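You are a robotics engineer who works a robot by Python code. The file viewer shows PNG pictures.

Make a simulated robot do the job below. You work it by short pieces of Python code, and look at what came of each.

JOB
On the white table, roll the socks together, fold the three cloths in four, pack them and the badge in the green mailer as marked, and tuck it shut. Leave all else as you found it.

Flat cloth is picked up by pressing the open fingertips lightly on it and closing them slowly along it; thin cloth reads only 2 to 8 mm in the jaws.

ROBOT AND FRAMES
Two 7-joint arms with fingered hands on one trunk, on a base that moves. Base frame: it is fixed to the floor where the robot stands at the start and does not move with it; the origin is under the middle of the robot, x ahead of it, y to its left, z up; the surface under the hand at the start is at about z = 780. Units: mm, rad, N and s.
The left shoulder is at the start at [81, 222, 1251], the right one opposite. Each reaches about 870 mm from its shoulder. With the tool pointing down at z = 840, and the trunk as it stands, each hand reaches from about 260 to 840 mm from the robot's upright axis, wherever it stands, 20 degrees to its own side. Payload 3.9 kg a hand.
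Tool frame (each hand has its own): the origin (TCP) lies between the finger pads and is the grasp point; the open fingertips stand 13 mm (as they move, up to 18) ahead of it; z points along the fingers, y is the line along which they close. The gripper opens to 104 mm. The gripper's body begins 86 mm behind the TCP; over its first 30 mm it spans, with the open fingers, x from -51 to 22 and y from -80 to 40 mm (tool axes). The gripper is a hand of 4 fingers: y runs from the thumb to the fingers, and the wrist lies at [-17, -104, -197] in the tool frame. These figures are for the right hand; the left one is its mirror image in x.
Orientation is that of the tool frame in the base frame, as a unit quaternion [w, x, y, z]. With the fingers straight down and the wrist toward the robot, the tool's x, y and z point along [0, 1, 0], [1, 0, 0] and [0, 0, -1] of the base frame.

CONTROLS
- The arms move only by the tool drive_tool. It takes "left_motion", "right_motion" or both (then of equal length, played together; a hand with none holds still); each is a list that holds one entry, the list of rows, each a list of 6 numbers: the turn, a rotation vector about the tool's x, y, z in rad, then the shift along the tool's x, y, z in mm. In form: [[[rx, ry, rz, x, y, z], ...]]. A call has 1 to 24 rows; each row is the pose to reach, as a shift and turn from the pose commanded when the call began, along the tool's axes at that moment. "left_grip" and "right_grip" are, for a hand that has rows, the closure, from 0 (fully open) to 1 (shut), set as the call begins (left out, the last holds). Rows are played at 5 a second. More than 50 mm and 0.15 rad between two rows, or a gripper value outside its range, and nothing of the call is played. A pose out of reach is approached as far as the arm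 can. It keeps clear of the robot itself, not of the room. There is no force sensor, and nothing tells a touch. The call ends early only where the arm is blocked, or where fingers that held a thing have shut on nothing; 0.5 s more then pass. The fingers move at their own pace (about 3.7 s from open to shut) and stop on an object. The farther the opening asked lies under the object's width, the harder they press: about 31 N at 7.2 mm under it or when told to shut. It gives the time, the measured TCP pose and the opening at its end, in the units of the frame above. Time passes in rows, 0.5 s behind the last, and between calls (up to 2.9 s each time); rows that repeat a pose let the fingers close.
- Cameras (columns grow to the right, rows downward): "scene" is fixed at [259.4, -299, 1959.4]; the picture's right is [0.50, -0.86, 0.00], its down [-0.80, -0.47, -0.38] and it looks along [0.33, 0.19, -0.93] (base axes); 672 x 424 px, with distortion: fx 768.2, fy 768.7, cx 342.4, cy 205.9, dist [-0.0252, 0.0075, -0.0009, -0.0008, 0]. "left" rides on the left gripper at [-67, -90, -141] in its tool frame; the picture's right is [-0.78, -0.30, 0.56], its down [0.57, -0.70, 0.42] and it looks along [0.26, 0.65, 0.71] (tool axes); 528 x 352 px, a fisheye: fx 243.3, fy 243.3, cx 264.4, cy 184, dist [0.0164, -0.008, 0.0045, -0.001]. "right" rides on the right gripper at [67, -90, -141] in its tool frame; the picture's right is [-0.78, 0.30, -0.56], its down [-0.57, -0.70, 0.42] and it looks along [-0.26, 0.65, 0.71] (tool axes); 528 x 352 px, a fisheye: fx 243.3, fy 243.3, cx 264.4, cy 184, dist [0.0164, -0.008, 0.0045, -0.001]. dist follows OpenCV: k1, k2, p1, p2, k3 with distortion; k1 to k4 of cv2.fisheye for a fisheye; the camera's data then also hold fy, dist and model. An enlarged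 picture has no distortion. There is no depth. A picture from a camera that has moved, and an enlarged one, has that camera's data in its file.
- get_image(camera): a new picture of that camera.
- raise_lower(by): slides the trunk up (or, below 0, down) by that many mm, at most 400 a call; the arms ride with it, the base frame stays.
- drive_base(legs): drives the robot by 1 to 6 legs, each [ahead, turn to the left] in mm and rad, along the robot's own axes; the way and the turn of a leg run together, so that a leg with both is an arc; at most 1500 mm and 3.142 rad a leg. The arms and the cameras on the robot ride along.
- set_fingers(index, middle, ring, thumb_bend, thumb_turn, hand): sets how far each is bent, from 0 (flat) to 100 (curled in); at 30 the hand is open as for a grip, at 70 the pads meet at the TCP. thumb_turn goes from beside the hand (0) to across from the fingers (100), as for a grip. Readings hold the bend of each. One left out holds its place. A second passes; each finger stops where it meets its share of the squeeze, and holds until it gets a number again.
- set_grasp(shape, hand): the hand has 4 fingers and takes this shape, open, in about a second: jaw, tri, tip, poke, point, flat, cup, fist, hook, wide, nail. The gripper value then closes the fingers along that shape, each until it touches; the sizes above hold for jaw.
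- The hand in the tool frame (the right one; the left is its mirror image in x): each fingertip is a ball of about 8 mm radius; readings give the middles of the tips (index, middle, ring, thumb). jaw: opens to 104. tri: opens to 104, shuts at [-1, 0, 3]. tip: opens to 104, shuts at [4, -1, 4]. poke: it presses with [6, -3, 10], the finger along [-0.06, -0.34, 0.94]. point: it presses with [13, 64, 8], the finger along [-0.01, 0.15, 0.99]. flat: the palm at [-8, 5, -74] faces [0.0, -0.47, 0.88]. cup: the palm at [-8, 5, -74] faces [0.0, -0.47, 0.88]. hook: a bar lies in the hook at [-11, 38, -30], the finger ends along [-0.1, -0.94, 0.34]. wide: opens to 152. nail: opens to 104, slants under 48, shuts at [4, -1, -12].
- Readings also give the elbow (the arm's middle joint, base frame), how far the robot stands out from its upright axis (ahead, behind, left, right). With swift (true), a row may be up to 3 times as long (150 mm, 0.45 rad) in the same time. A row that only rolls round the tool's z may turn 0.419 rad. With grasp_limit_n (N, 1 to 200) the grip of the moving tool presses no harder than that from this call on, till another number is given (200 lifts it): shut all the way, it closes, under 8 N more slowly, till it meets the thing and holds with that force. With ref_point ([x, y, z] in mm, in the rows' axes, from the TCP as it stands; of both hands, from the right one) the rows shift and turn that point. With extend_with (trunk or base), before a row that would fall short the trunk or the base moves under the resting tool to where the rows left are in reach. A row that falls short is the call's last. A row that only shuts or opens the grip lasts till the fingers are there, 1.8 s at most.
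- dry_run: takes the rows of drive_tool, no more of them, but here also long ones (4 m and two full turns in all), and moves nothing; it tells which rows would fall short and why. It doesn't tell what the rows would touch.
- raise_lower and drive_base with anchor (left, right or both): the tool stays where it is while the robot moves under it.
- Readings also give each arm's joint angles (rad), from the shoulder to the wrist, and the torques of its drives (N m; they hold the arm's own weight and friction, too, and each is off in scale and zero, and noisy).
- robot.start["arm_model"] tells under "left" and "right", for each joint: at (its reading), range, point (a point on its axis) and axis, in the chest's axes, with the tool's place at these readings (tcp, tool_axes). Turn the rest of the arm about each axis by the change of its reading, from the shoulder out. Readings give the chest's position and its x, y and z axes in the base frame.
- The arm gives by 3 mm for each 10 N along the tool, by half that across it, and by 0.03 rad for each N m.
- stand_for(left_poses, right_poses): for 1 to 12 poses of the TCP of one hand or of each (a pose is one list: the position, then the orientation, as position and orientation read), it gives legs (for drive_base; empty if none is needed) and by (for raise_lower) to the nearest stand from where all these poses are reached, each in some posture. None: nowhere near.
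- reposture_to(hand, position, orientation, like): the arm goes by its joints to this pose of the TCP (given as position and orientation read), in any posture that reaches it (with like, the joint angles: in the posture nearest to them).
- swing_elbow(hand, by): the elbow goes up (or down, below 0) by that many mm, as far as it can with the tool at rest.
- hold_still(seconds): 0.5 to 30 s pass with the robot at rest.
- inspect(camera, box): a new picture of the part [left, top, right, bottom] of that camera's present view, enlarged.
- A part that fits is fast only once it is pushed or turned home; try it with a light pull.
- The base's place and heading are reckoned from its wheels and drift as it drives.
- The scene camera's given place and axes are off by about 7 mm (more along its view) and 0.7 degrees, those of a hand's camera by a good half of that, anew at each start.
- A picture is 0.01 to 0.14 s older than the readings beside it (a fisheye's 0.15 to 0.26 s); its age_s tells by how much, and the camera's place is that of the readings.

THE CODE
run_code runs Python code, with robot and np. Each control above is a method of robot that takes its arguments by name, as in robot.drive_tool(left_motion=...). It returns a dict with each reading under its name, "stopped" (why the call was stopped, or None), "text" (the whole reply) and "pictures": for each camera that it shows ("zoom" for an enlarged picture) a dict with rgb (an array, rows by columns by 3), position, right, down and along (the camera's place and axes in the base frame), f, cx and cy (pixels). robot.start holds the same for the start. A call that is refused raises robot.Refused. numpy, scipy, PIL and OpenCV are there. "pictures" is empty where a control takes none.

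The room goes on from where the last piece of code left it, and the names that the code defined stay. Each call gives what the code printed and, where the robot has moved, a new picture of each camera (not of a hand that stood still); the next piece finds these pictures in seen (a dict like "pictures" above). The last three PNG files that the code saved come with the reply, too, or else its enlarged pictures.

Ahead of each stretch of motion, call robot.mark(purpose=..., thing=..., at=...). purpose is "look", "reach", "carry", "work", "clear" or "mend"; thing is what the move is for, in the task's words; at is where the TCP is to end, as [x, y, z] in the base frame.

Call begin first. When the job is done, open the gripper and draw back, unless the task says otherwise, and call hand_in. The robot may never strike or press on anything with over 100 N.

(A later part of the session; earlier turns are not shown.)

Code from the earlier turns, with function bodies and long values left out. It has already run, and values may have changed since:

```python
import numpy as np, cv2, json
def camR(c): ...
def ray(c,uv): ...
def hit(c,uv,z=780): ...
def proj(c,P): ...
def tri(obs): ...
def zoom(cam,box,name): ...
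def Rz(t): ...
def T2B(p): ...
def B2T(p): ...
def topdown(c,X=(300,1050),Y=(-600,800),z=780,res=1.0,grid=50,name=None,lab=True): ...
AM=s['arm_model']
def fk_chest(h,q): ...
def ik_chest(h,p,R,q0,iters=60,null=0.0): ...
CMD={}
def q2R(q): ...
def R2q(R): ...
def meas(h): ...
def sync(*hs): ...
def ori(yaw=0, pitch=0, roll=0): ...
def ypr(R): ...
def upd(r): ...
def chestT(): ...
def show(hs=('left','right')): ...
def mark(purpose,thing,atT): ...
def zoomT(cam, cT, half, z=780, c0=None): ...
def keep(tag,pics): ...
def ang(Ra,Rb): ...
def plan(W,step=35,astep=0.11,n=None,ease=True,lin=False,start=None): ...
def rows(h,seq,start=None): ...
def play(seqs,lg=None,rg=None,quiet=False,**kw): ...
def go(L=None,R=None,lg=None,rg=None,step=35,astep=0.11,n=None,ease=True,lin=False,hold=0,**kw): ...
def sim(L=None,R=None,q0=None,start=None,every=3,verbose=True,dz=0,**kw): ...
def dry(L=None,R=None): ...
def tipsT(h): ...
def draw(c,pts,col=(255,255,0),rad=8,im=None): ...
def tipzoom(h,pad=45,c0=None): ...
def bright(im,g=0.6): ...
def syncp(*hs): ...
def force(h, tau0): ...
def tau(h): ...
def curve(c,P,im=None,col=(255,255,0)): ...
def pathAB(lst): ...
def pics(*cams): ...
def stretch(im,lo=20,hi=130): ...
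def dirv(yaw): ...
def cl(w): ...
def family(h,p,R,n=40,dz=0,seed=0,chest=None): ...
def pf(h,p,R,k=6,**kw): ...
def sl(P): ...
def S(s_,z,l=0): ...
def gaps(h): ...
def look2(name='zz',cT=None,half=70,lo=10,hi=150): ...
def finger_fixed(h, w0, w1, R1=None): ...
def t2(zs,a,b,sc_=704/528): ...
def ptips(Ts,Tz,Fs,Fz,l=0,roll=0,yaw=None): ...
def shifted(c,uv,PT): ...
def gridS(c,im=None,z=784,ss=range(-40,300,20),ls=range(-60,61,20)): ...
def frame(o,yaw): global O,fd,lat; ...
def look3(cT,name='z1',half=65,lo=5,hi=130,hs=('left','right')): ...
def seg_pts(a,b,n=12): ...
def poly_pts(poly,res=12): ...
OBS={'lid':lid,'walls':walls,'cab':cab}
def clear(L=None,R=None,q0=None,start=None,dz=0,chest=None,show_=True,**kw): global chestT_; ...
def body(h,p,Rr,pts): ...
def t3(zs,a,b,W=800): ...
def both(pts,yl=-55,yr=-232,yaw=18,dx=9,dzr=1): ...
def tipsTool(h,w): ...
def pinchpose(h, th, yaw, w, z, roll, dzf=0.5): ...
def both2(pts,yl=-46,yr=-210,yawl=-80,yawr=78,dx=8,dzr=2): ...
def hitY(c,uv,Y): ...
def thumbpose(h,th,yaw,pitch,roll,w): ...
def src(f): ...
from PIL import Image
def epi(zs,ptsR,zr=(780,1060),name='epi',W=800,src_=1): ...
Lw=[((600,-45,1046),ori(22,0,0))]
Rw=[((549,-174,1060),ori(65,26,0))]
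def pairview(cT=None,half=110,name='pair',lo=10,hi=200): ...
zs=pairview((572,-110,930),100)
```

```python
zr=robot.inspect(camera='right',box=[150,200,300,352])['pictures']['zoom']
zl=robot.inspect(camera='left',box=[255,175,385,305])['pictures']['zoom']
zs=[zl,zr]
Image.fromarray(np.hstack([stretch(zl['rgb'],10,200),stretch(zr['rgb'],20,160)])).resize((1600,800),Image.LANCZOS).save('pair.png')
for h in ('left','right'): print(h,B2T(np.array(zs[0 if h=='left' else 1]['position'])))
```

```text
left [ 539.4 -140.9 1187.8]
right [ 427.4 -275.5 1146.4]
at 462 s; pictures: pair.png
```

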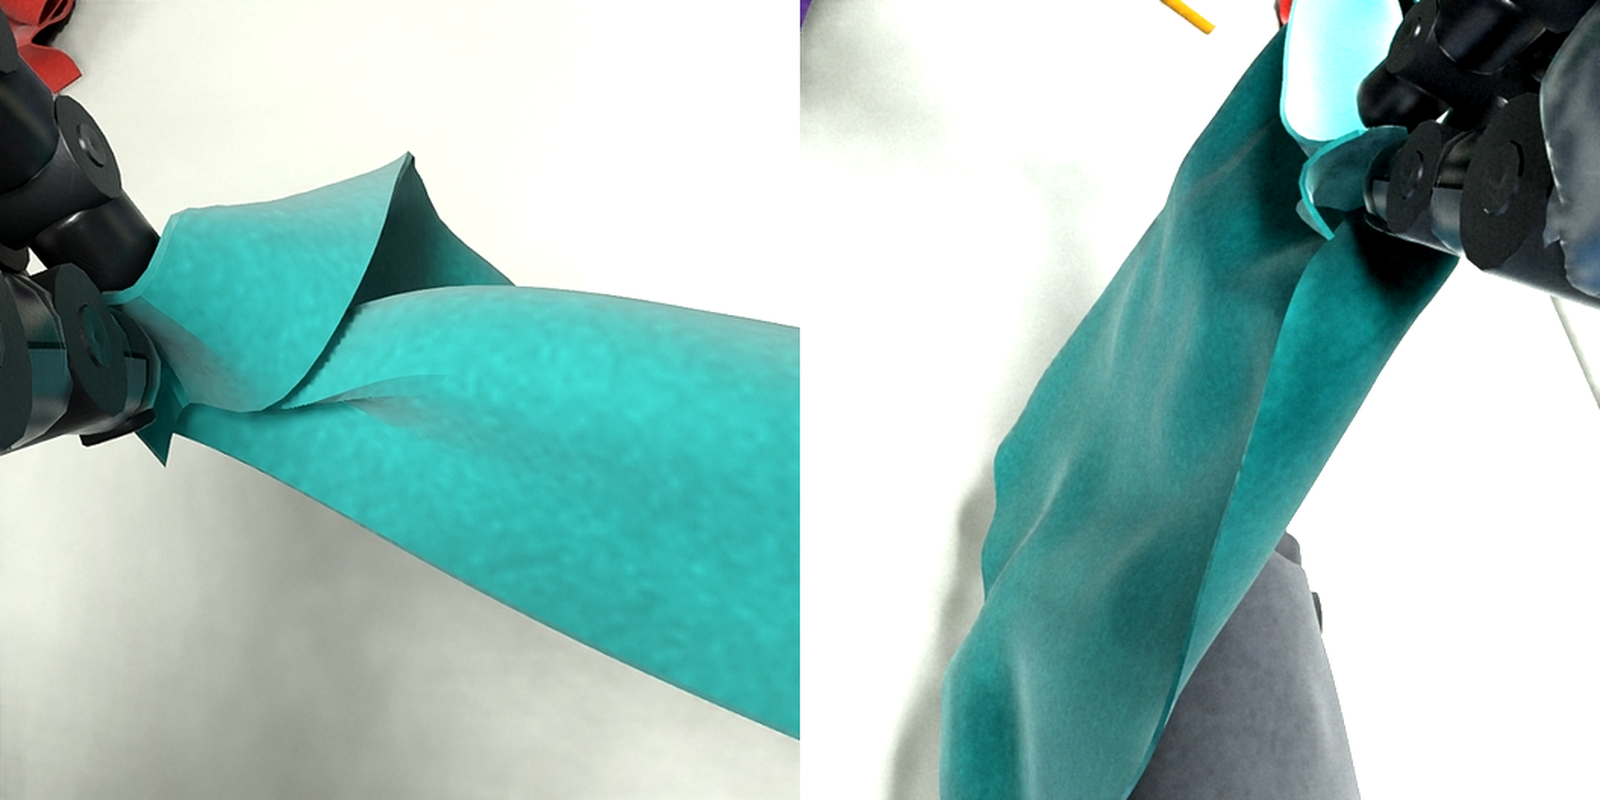

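```python
pts=[(592,1040),(562,1008),(522,966),(480,922),(440,878),(405,838),(382,815)]
dxs=[-10,0,0,0,0,0,0]
Lw=[((x,-70,z),ori(32,0,0)) for x,z in pts]
Rw=[((x+9+d,-214,z+3),ori(80,26,0)) for (x,z),d in zip(pts,dxs)]
clear(Lw,Rw); dry(Lw,Rw)
print(np.round(AM['left']['range'],2).tolist())
```

```text
left n 13 ikerr 0.2 margin 0.03 (7, 9) {'lid': (139, 'fing', 5), 'walls': (207, 'fing', 12), 'cab': (383, 'elbow', 12)} q [1.07, 0.13, -2.27, 1.72, 0.57, -1.53, 2.97] elb [ 411.7  126.3 1235.9]
right n 13 ikerr 0.1 margin 0.46 (4, 0) {'lid': (295, 'fing', 0), 'walls': (387, 'fing', 10), 'cab': (613, 'fing', 12)} q [0.11, 1.0, -0.95, 1.63, 2.39, -0.65, -2.01] elb [ 185.2 -517.4 1216.5]
arms (29, 'cam', 'fing', 0)
every row is in reach
left fingertips at the last pose, as now bent (base frame): [[204.0, -340.0, 812.0], [206.0, -322.0, 810.0], [208.0, -303.0, 816.0], [193.0, -329.0, 812.0]]
right fingertips at the last pose, as now bent (base frame): [[98.0, -426.0, 815.0], [107.0, -442.0, 815.0], [114.0, -459.0, 818.0], [92.0, -440.0, 810.0]]
[[-1.15, 2.97], [-0.4, 2.57], [-2.57, 2.57], [0.03, 2.51], [-2.86, 2.86], [-2.01, 2.01], [-3.0, 3.0]]
at 462 s; pictures: scene
```

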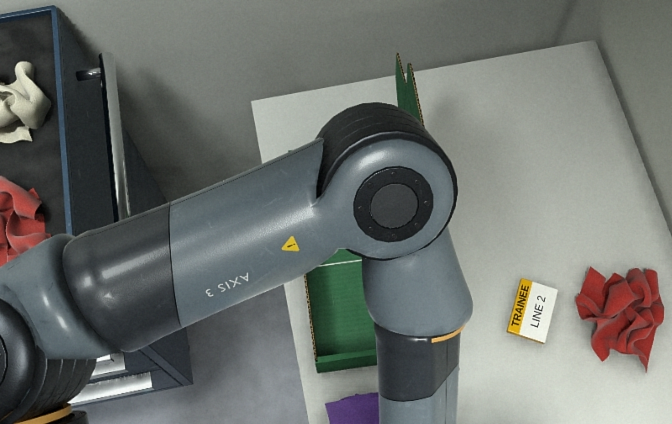

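```python
pts=[(594,1042),(564,1008),(524,966),(482,922),(442,878),(407,838),(384,816)]
dxs=[-14,-8,-4,0,0,0,0]
Lw=[((x,-70,z),ori(20,0,0)) for x,z in pts]
Rw=[((x+9+d,-214,z+3),ori(78,26,0)) for (x,z),d in zip(pts,dxs)]
clear(Lw,Rw,step=28)
mark('work','teal cloth',Lw[-1][0])
r=go(L=Lw,R=Rw,step=28)
P_=pics('left','right')
a=topdown(P_['right'],X=(330,680),Y=(-330,60),z=786,res=0.5,grid=20)
b=topdown(P_['left'],X=(330,680),Y=(-330,60),z=784,res=0.5,grid=20)
Image.fromarray(np.hstack([a,b])).save('td.png')
```

```text
left n 15 ikerr 0.3 margin 0.05 (7, 14) {'lid': (142, 'fing', 6), 'walls': (210, 'fing', 14), 'cab': (400, 'fore1', 14)} q [1.19, 0.09, -2.4, 1.77, 0.51, -1.42, 2.95] elb [ 425.3  108.5 1262.1]
right n 15 ikerr 0.2 margin 0.46 (4, 0) {'lid': (296, 'fing', 0), 'walls': (387, 'fing', 13), 'cab': (614, 'fing', 14)} q [0.09, 1.0, -0.93, 1.64, 2.39, -0.62, -2.0] elb [ 180.4 -518.2 1216.7]
arms (31, 'cam', 'fing', 0)
left p [382.8 -69.9 816.9] ypr [19.9  0.1 -0.2] w 0.0 dcmd [-1.2  0.1  0.9] elb [ 363.1  202.6 1184.2] q [0.77, 0.34, -2.07, 1.71, 0.11, -1.57, 2.55]
right p [ 392.1 -214.   818.4] ypr [78.1 26.  -0. ] w 0.0 dcmd [-0.9 -0.  -0.6] elb [ 183.6 -518.5 1219. ] q [0.1, 1.0, -0.96, 1.63, 2.42, -0.61, -2.02]
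chest [  81.2  -63.1 1391.9] head -1.4 t 465.9 stopped None
at 466 s; pictures: scene, right, left, td.png
```

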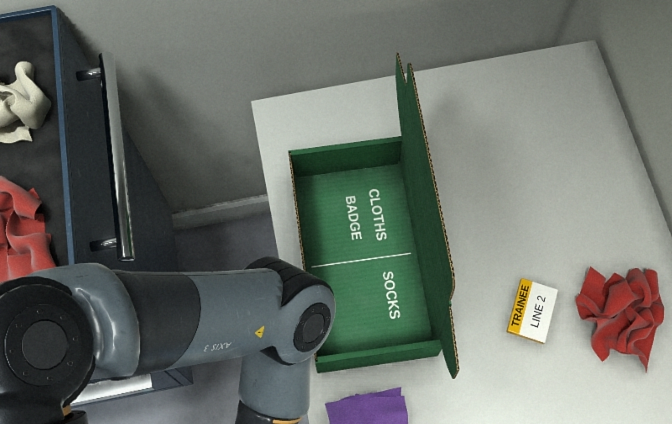

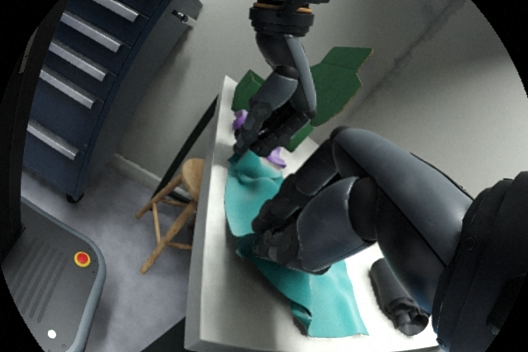

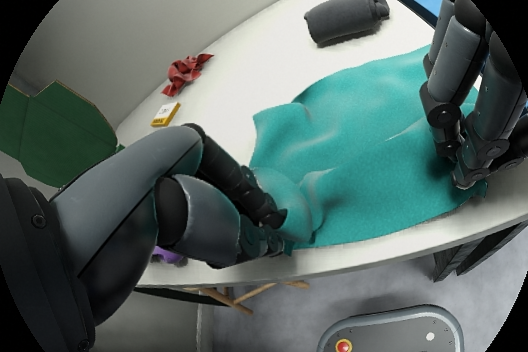

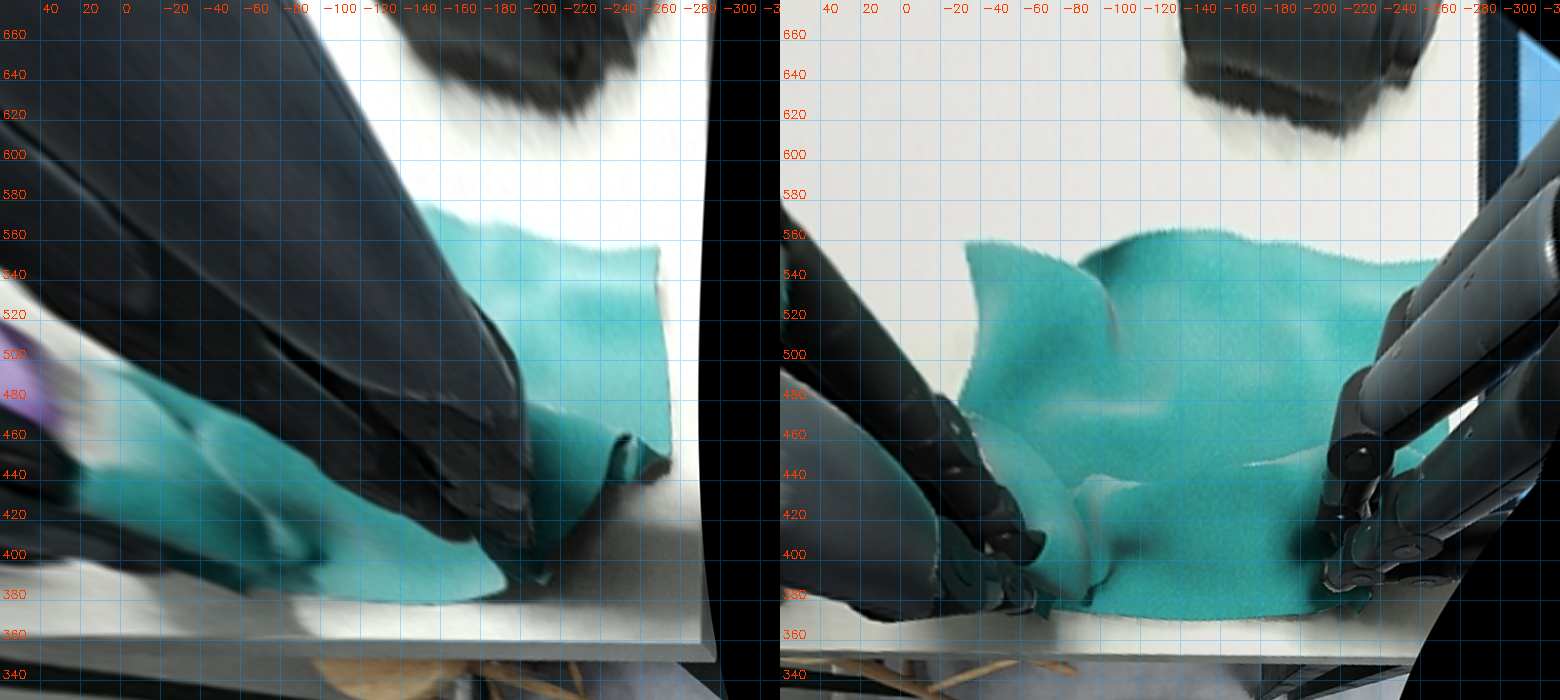

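```python
mark('mend','teal cloth corner',(392,-40,875))
Lw=[((384,-62,822),ori(20,0,-8))]
r=go(L=Lw,n=2,hold=4,ease=False,lg=cl(33))
Lw=[((386,-50,850),ori(10,0,-6)),((395,-38,880),ori(-45,0,0))]
clear(Lw,None)
r=go(L=Lw,astep=0.13)
P_=pics('left','right')
a=topdown(P_['right'],X=(330,680),Y=(-330,60),z=786,res=0.5,grid=20)
b=topdown(P_['left'],X=(330,680),Y=(-330,60),z=784,res=0.5,grid=20)
Image.fromarray(np.hstack([a,b])).save('td.png')
zs=look3((410,-60,795),'z1',half=65,lo=10,hi=200)
```

```text
left p [383.2 -61.6 822.4] ypr [19.8  0.1 -8.3] w 30.8 dcmd [-0.8  0.4  0.4] elb [ 350.9  236.9 1183.9] q [0.71, 0.45, -2.06, 1.77, -0.08, -1.49, 2.62]
chest [  81.3  -62.8 1392.2] head -1.4 t 467.2 stopped None
left n 12 ikerr 0.0 margin 0.18 (3, 11) {'lid': (110, 'elbow', 11), 'walls': (191, 'wrist', 11), 'cab': (277, 'elbow', 0)} q [1.22, 0.7, -2.39, 2.0, -0.41, -0.83, 2.11] elb [ 428.6  271.  1322.3]
arms (101, 'cam', 'fing', 0)
left p [393.5 -37.7 880.4] ypr [-45.1   0.2   0. ] w 30.8 dcmd [-1.5  0.3  0.4] elb [ 398.6  305.6 1297.1] q [1.05, 0.8, -2.24, 2.01, -0.4, -0.8, 1.9]
chest [  81.1  -63.7 1392.8] head -1.4 t 469.8 stopped None
at 470 s; pictures: scene, left, td.png, z1.png
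```

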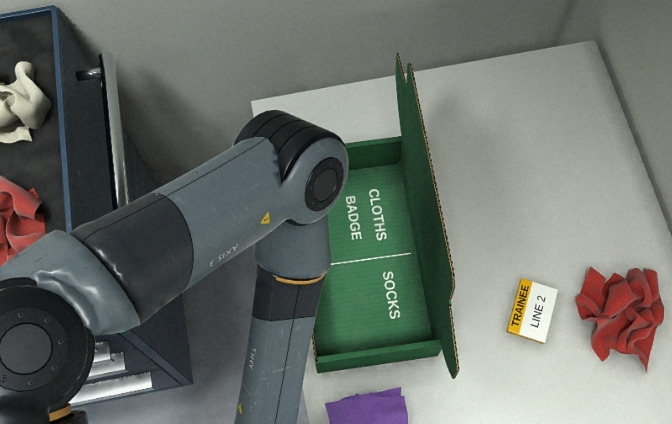

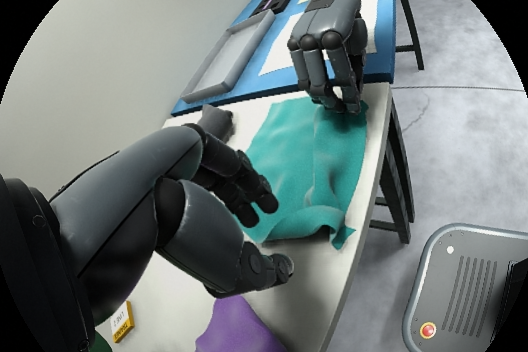

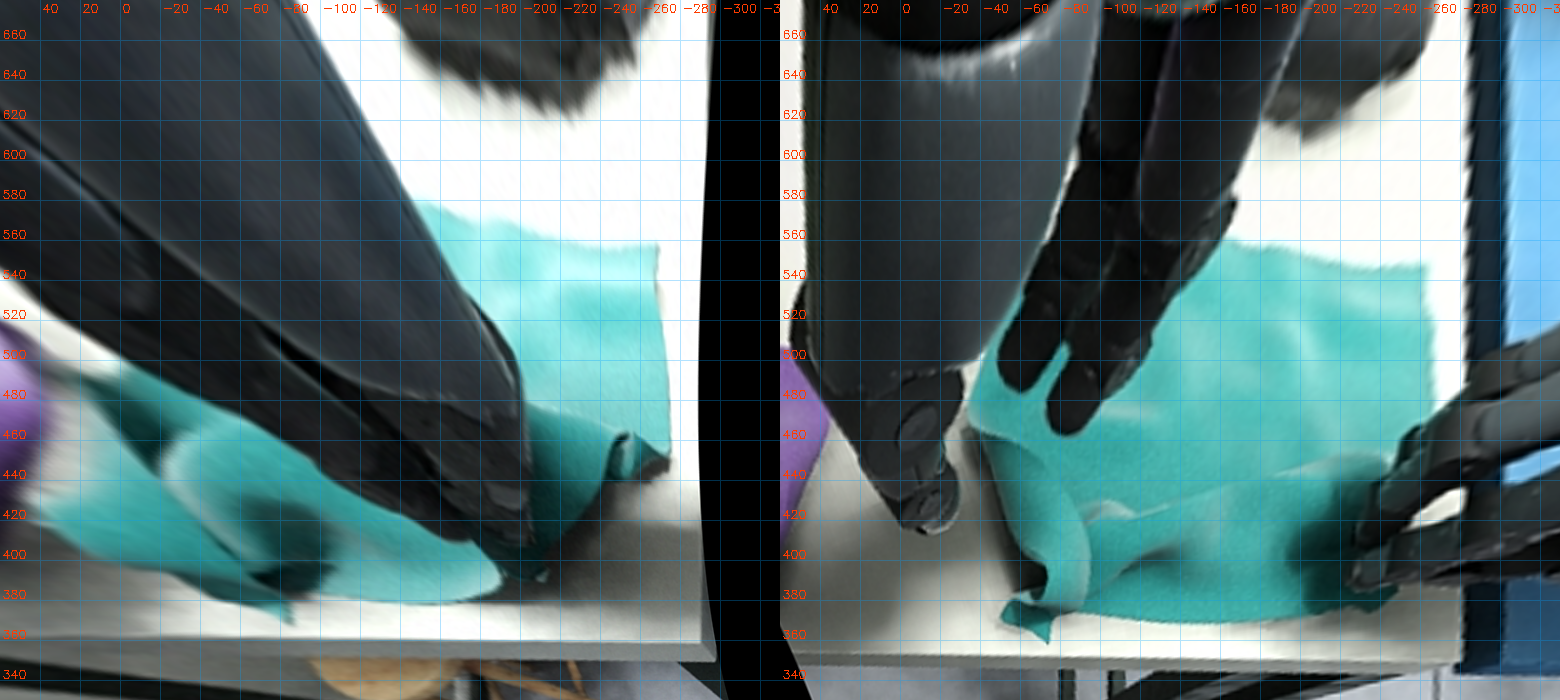

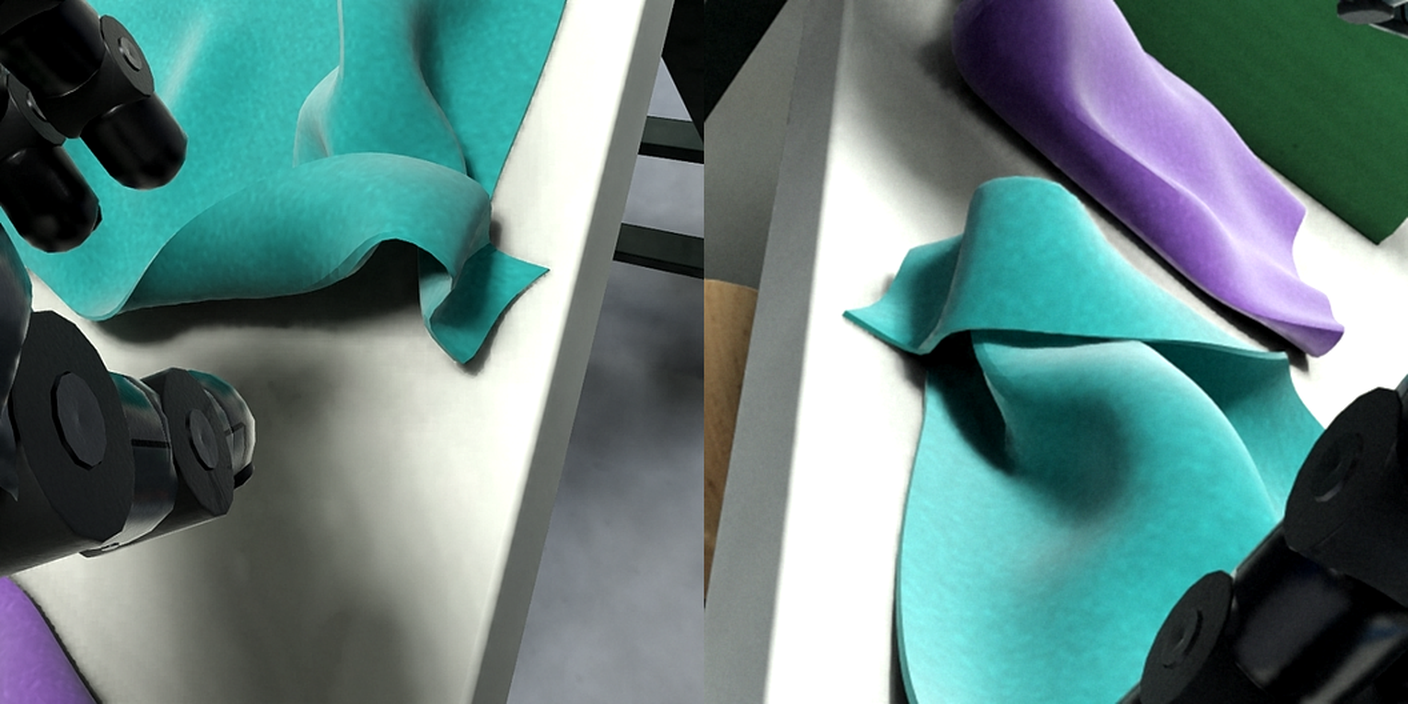

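```python
for nm,a_,b_ in [('tip',(548,270),(845,315)),('E1bend',(465,362),(908,248)),('E4low',(490,245),(920,352)),('foldstart',(105,318),(1285,352)),('ridge',(385,240),(1010,178))]:
    x,e=t2(zs,a_,b_); print(nm,x.round(1),np.round(e,1))
def epi2(zs,ptsR,W=704,src_=1,name='epi',zr=np.arange(780,841,5)):
    s=W/528
    im=np.array(Image.fromarray(np.hstack([stretch(z['rgb'],10,200) for z in zs])).resize((2*W,W),Image.LANCZOS))
    cols=[(255,0,0),(255,255,0),(255,0,255),(0,0,255),(255,128,0),(255,255,255)]
    off=np.array([9,-3,2.0])*(-1 if src_==1 else 1)
    for k,pt in enumerate(ptsR):
        uv=(np.array(pt,float)-[W*src_,0])/s
        cv2.circle(im,tuple(int(v) for v in pt),5,cols[k%6],1)
        for z in zr:
            X=T2B(B2T(hit(zs[src_],uv,z))+off); u=proj(zs[1-src_],X)*s+[W*(1-src_),0]
            if np.all(np.abs(u)<3000):
                cv2.circle(im,(int(u[0]),int(u[1])),2,cols[k%6],-1)
                if z%10==0: cv2.putText(im,str(int(z)),(int(u[0])+3,int(u[1])),cv2.FONT_HERSHEY_SIMPLEX,0.35,cols[k%6],1)
    Image.fromarray(im).save(name+'.png')
epi2(zs,[(548,270),(465,362),(450,170),(330,155),(200,220),(105,318)],src_=0)
```

```text
tip [365.1 -75.8 779.5] [6.3 6.3]
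E1bend [374.8 -50.4 785.8] [5.5 5.5]
E4low [378.5 -78.5 781.6] [6.6 6.6]
foldstart [457.9 -34.5 804. ] [4.3 4.3]
ridge [381.5 -66.  814.6] [0.7 0.7]
at 470 s; pictures: epi.png
```

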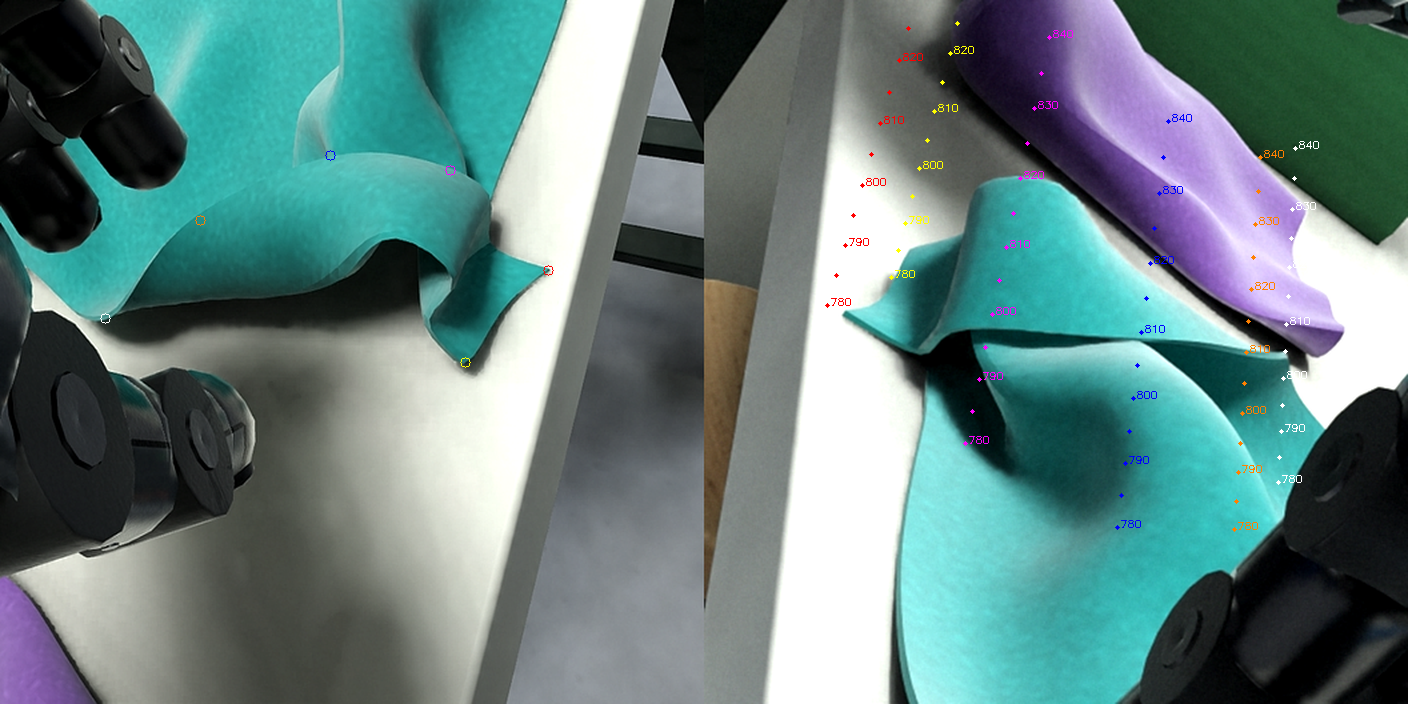

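```python
def fingerpose(h,f,yaw,pitch,roll,w,k=0):
    Rr=ori(yaw,pitch,roll); return np.array(f,float)-Rr@tipsTool(h,w)[k],Rr
W_=62
Lw=[fingerpose('left',f,-85,-20,0,W_) for f in [(390,-106,835),(390,-108,795),(388,-70,793.5),(385,-28,793.5),(386,-18,805),(392,-50,850)]]
Lw[-1]=((394,-36,862),ori(-85,0,0))
for p,Rr in Lw: print(p.round() if hasattr(p,'round') else p,(tipsTool('left',W_)@Rr.T+p).round().tolist())
clear(Lw,None); dry(Lw,None)
```

```text
[396. -70. 851.] [[390.0, -106.0, 835.0], [410.0, -104.0, 834.0], [431.0, -103.0, 838.0], [392.0, -32.0, 862.0]]
[396. -72. 811.] [[390.0, -108.0, 795.0], [410.0, -106.0, 794.0], [431.0, -105.0, 798.0], [392.0, -34.0, 822.0]]
[394. -34. 810.] [[388.0, -70.0, 794.0], [408.0, -68.0, 793.0], [429.0, -67.0, 797.0], [390.0, 4.0, 820.0]]
[391.   8. 810.] [[385.0, -28.0, 794.0], [405.0, -26.0, 793.0], [426.0, -25.0, 797.0], [387.0, 46.0, 820.0]]
[392.  18. 821.] [[386.0, -18.0, 805.0], [406.0, -16.0, 804.0], [427.0, -15.0, 808.0], [388.0, 56.0, 832.0]]
(394, -36, 862) [[388.0, -75.0, 859.0], [409.0, -74.0, 858.0], [429.0, -71.0, 862.0], [391.0, 3.0, 859.0]]
left n 16 ikerr 0.1 margin 0.05 (3, 11) {'lid': (85, 'fore1', 12), 'walls': (134, 'thumb', 12), 'cab': (332, 'cam', 13)} q [1.02, 0.85, -2.12, 1.82, -0.42, -0.15, 1.33] elb [ 390.8  317.5 1298.7]
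arms (52, 'fing', 'fing', 8)
every row is in reach
left fingertips at the last pose, as now bent (base frame): [[210.0, -329.0, 859.0], [224.0, -343.0, 859.0], [240.0, -357.0, 863.0], [250.0, -300.0, 860.0]]
at 470 s; pictures: scene
```

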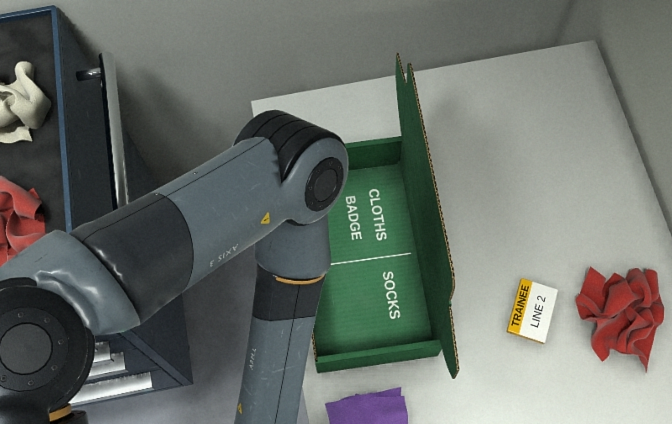

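```python
Lw=[fingerpose('left',f,-85,-20,0,W_) for f in [(390,-106,835),(390,-108,795),(388,-70,794),(385,-32,794)]]
mark('work','teal cloth corner',Lw[-1][0])
r=go(L=Lw,lg=cl(W_),step=22,astep=0.12)
zs=look3((400,-35,795),'z1',half=65,lo=10,hi=200)
```

```text
left p [389.3   4.  810.7] ypr [-85.3 -19.9   0.3] w 60.5 dcmd [-1.5  0.2  0.4] elb [ 447.2  217.3 1324.9] q [1.3, 0.51, -2.48, 1.77, 0.04, -0.32, 1.3]
chest [  80.9  -63.4 1392.5] head -1.4 t 472.9 stopped None
at 473 s; pictures: scene, left, z1.png
```

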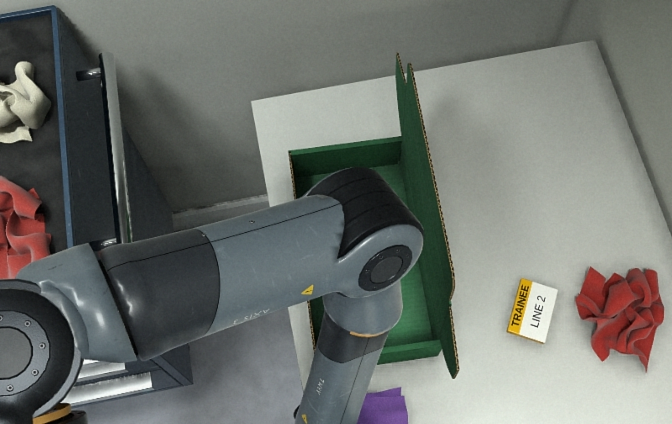

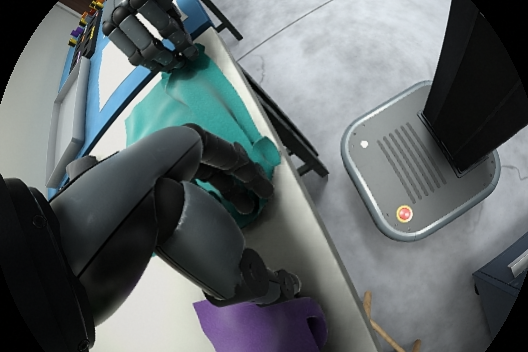

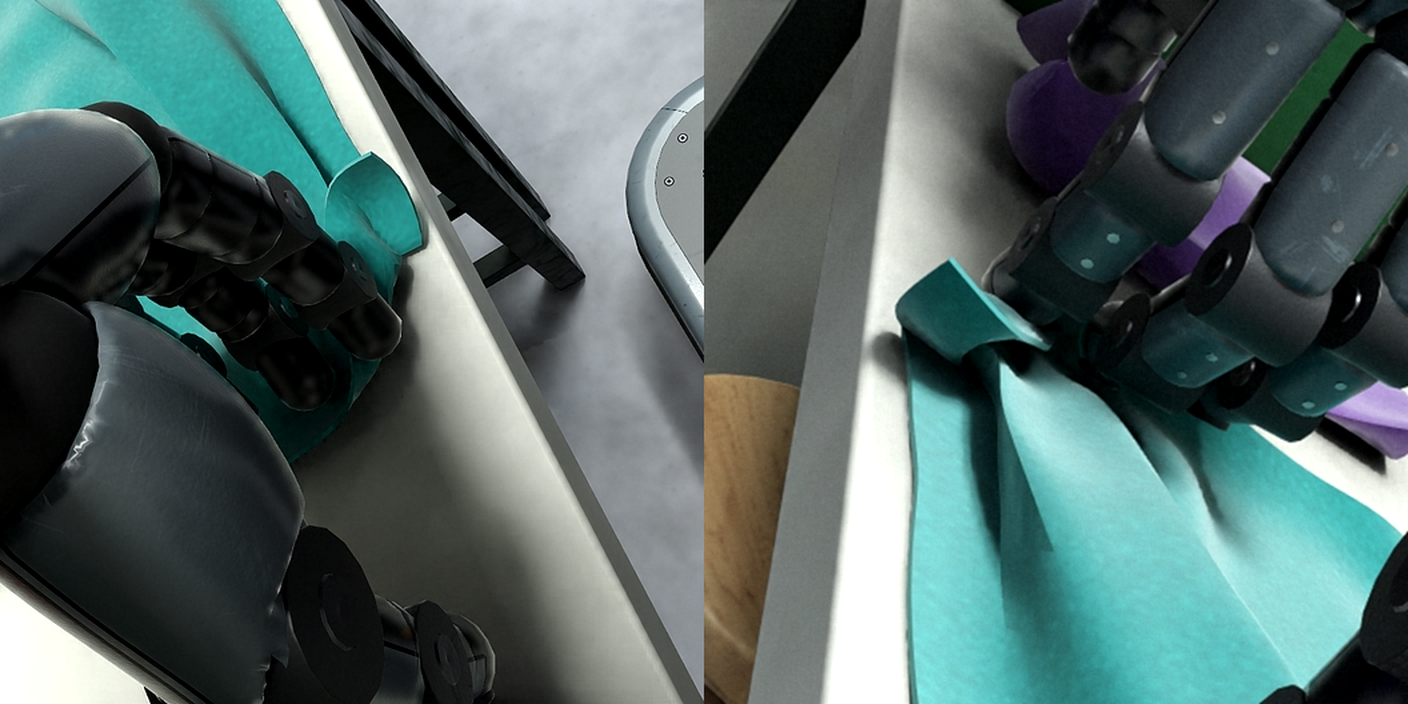

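```python
Lw=[fingerpose('left',(386,-24,806),-85,-18,0,W_),((398,-12,850),ori(-80,-6,0))]
mark('reach','teal cloth corner',Lw[-1][0])
r=go(L=Lw,step=25,astep=0.12)
P_=pics('left','right')
zl=zoomT('left',(420,-70),75,z=785,c0=P_['left'])
topdown(zl,X=(340,510),Y=(-160,20),z=786,res=0.25,grid=20,name='td')
zs=look3((400,-50,795),'z1',half=55,lo=10,hi=200)
```

```text
left p [396.6 -12.2 850.4] ypr [-80.6  -6.1   0.1] w 61.4 dcmd [-1.4 -0.2  0.4] elb [ 402.5  309.  1309.9] q [1.1, 0.83, -2.22, 1.86, -0.24, -0.27, 1.28]
chest [  80.9  -63.5 1392.5] head -1.4 t 474.6 stopped None
at 475 s; pictures: scene, left, td.png, z1.png
```

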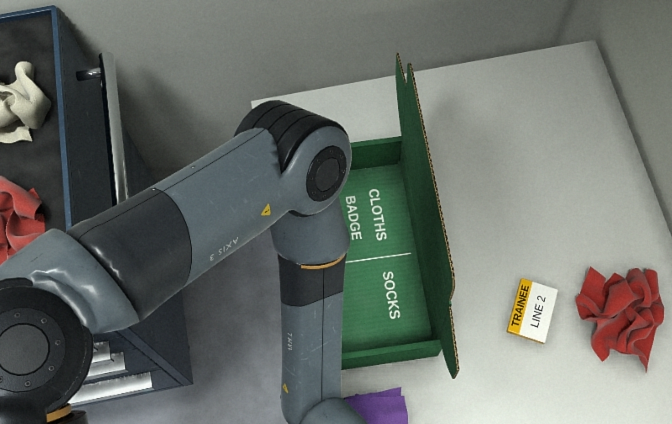

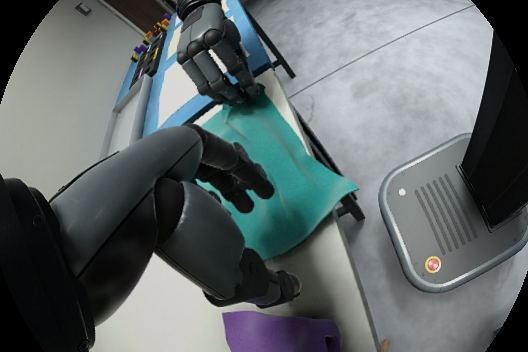

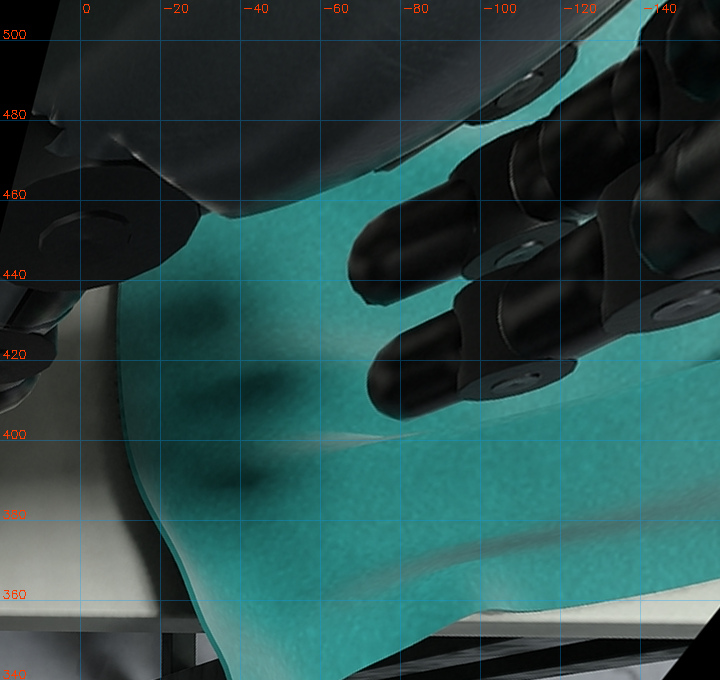

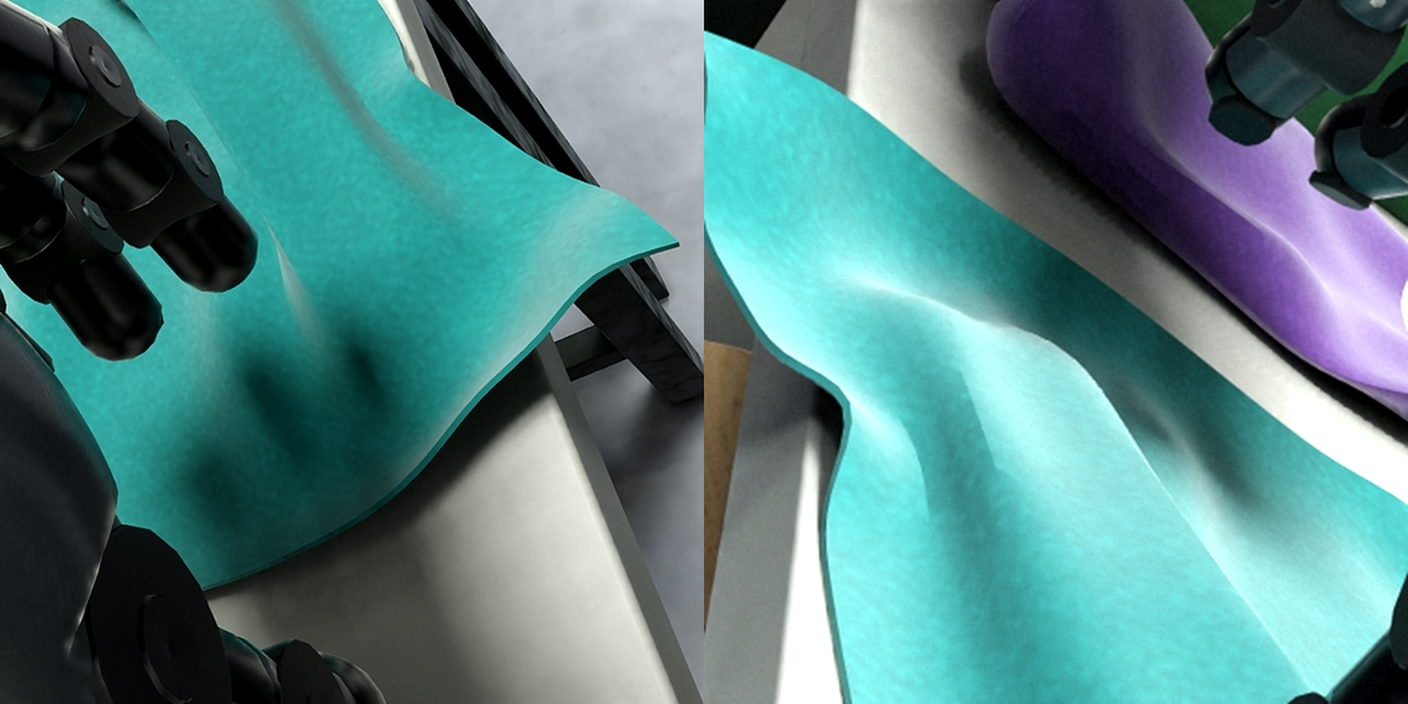

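```python
zs=look3((375,-55,800),'z1',half=70,lo=10,hi=200)
topdown(zs[0],X=(310,470),Y=(-150,20),z=790,res=0.25,grid=20,name='td')
print(B2T(np.array(zs[0]['position'])))
```

```text
[317.4  50.1 999.9]
at 475 s; pictures: z1.png, td.png
```

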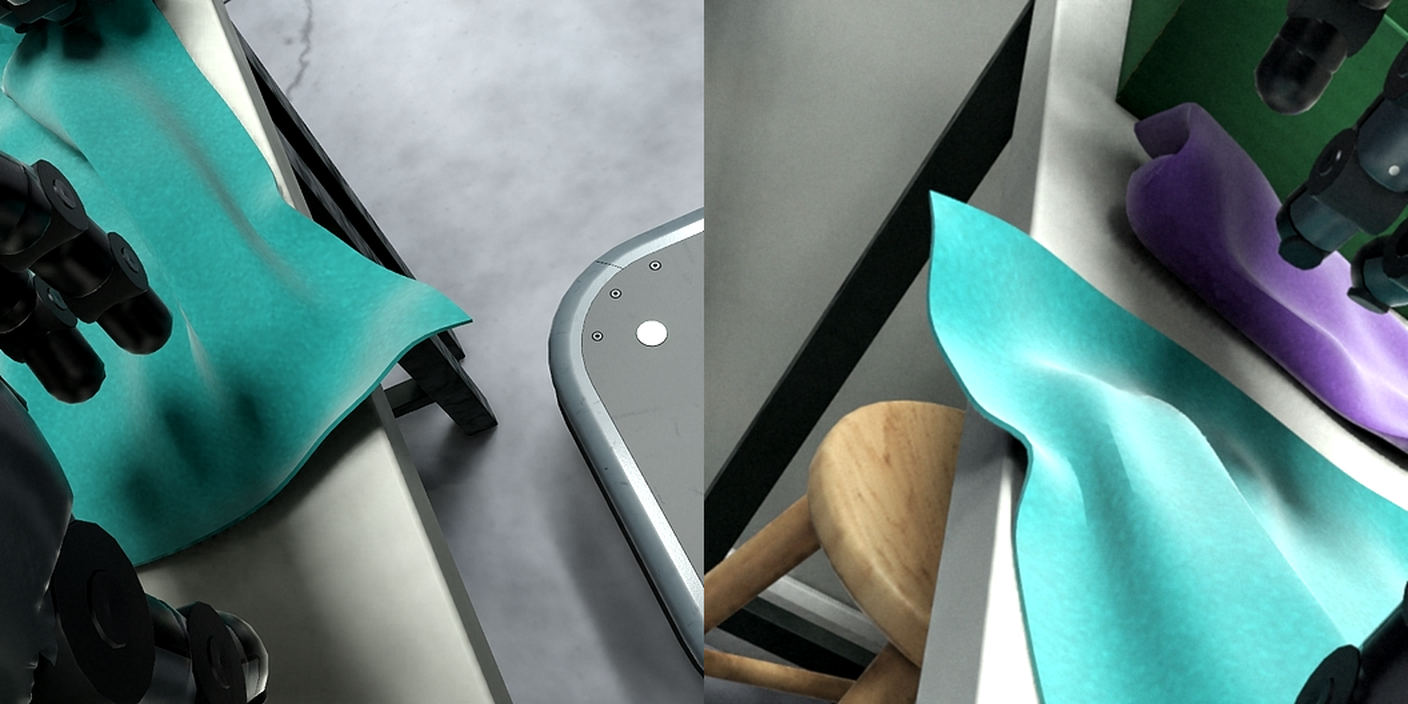

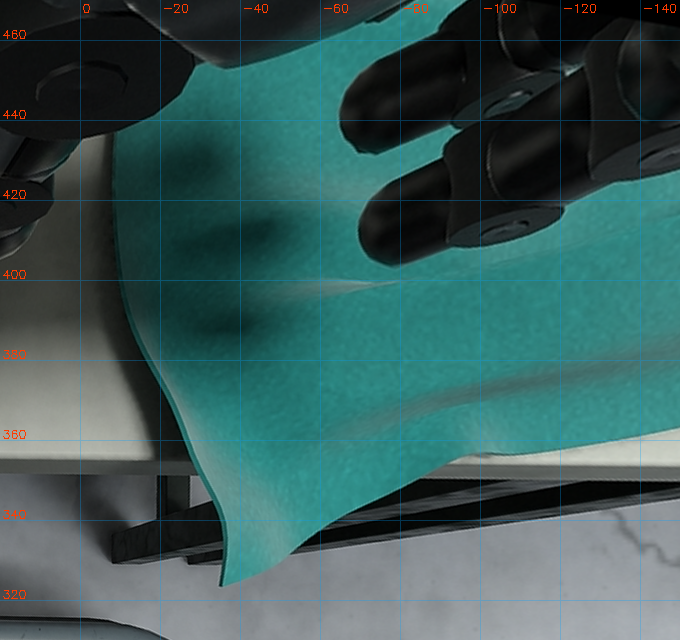

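```python
p,Rr=pinchpose('left',(369,-34),-86,33,788.3,6,dzf=0.3)
print(p,ypr(Rr)); print((tipsTool('left',33)@Rr.T+p).round(1))
Lw=[(p+[4,8,32],Rr),(p,Rr)]
clear(Lw,None)
mark('reach','teal cloth corner',p)
r=go(L=Lw,lg=cl(33),step=16)
print(tipsT('left').round(1))
zs=look3((370,-58,790),'z1',half=50,lo=10,hi=200)
```

```text
[370.4 -58.8 792.2] [-86.    1.6   6. ]
[[363.6 -83.5 788.6]
 [384.  -82.5 789.8]
 [403.8 -79.9 795.8]
 [369.  -34.  788.3]]
left n 4 ikerr 0.0 margin 0.4 (3, 0) {'lid': (103, 'fore1', 0), 'walls': (140, 'wrist', 3), 'cab': (251, 'elbow', 3)} q [0.7, 0.73, -1.94, 1.6, -0.58, -0.2, 1.21] elb [ 340.9  306.2 1216.9]
arms (84, 'fing', 'fing', 3)
left p [368.2 -58.5 793.9] ypr [-86.3   1.6   6.1] w 31.8 dcmd [-2.2  0.2  1.7] elb [ 344.   305.8 1218.8] q [0.71, 0.73, -1.95, 1.61, -0.6, -0.21, 1.24]
chest [  80.9  -62.9 1392. ] head -1.4 t 476.7 stopped None
[[361.3 -82.5 788.9]
 [380.8 -81.8 791.8]
 [401.4 -81.1 798.1]
 [367.  -34.2 789.7]]
at 477 s; pictures: scene, left, z1.png
```

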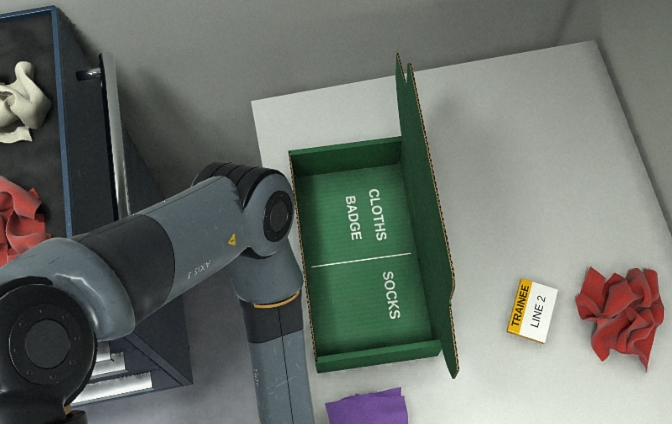

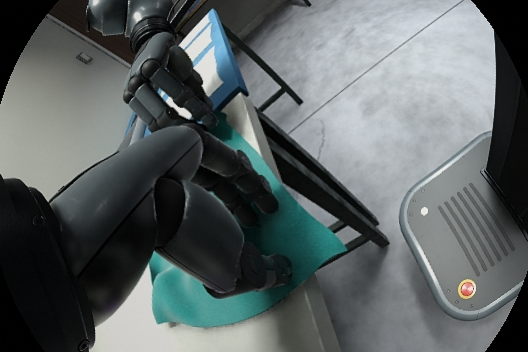

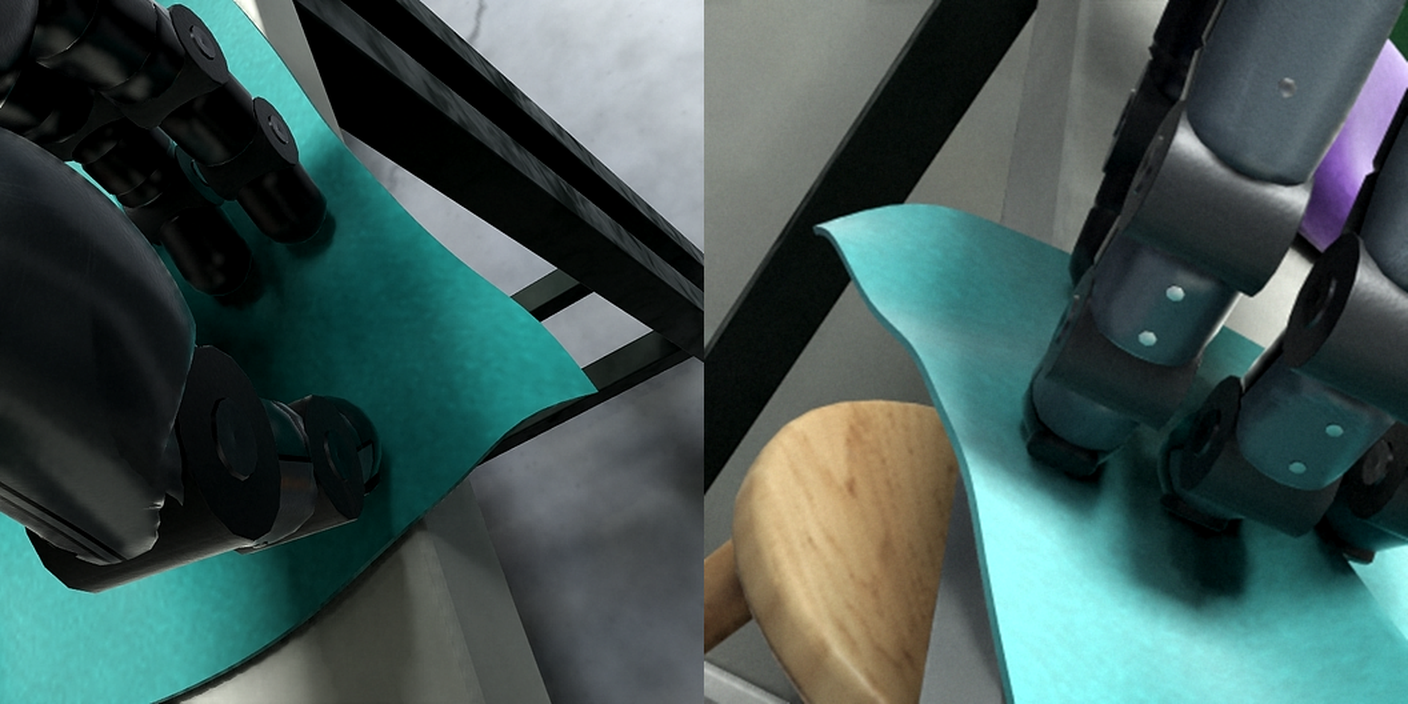

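```python
p,Rr=CMD['left']; pr,Rr2=CMD['right']
p2=p+[1.5,0,-1.2]
mark('reach','teal cloth corner',p2)
r=go(L=[(p2,Rr)],R=[(pr+[0,18,-4],Rr2)],n=2,ease=False)
r=go(L=[(p2,Rr)],n=1,hold=5,lg=1.0,grasp_limit_n=10)
print(tipsT('left').round(1),gaps('left'))
zs=look3((370,-58,795),'z1',half=50,lo=10,hi=200)
```

```text
left p [368.3 -59.1 793.8] ypr [-86.3   1.5   6. ] w 32.3 dcmd [-3.6 -0.3  2.8] elb [ 344.7  305.2 1218.9] q [0.71, 0.72, -1.96, 1.61, -0.59, -0.21, 1.24]
right p [ 391.9 -195.4  814.1] ypr [78.2 25.8  0. ] w 0.0 dcmd [-1.1  0.6 -0.9] elb [ 188.1 -512.  1211.1] q [0.12, 0.97, -0.98, 1.64, 2.38, -0.57, -1.99]
chest [  80.7  -63.  1391.9] head -1.4 t 477.6 stopped None
left p [369.  -60.5 794.1] ypr [-86.3   1.7   6. ] w 0.0 dcmd [-2.9 -1.7  3.1] elb [ 344.   305.9 1217.9] q [0.71, 0.72, -1.95, 1.61, -0.6, -0.2, 1.24]
chest [  80.8  -63.4 1391.9] head -1.4 t 480.5 stopped None
[[362.6 -66.5 789. ]
 [381.1 -63.  788.5]
 [398.  -58.7 797.1]
 [368.7 -49.9 790.4]] [ 1.8  2.2 15.3]
at 481 s; pictures: scene, right, left, z1.png
```

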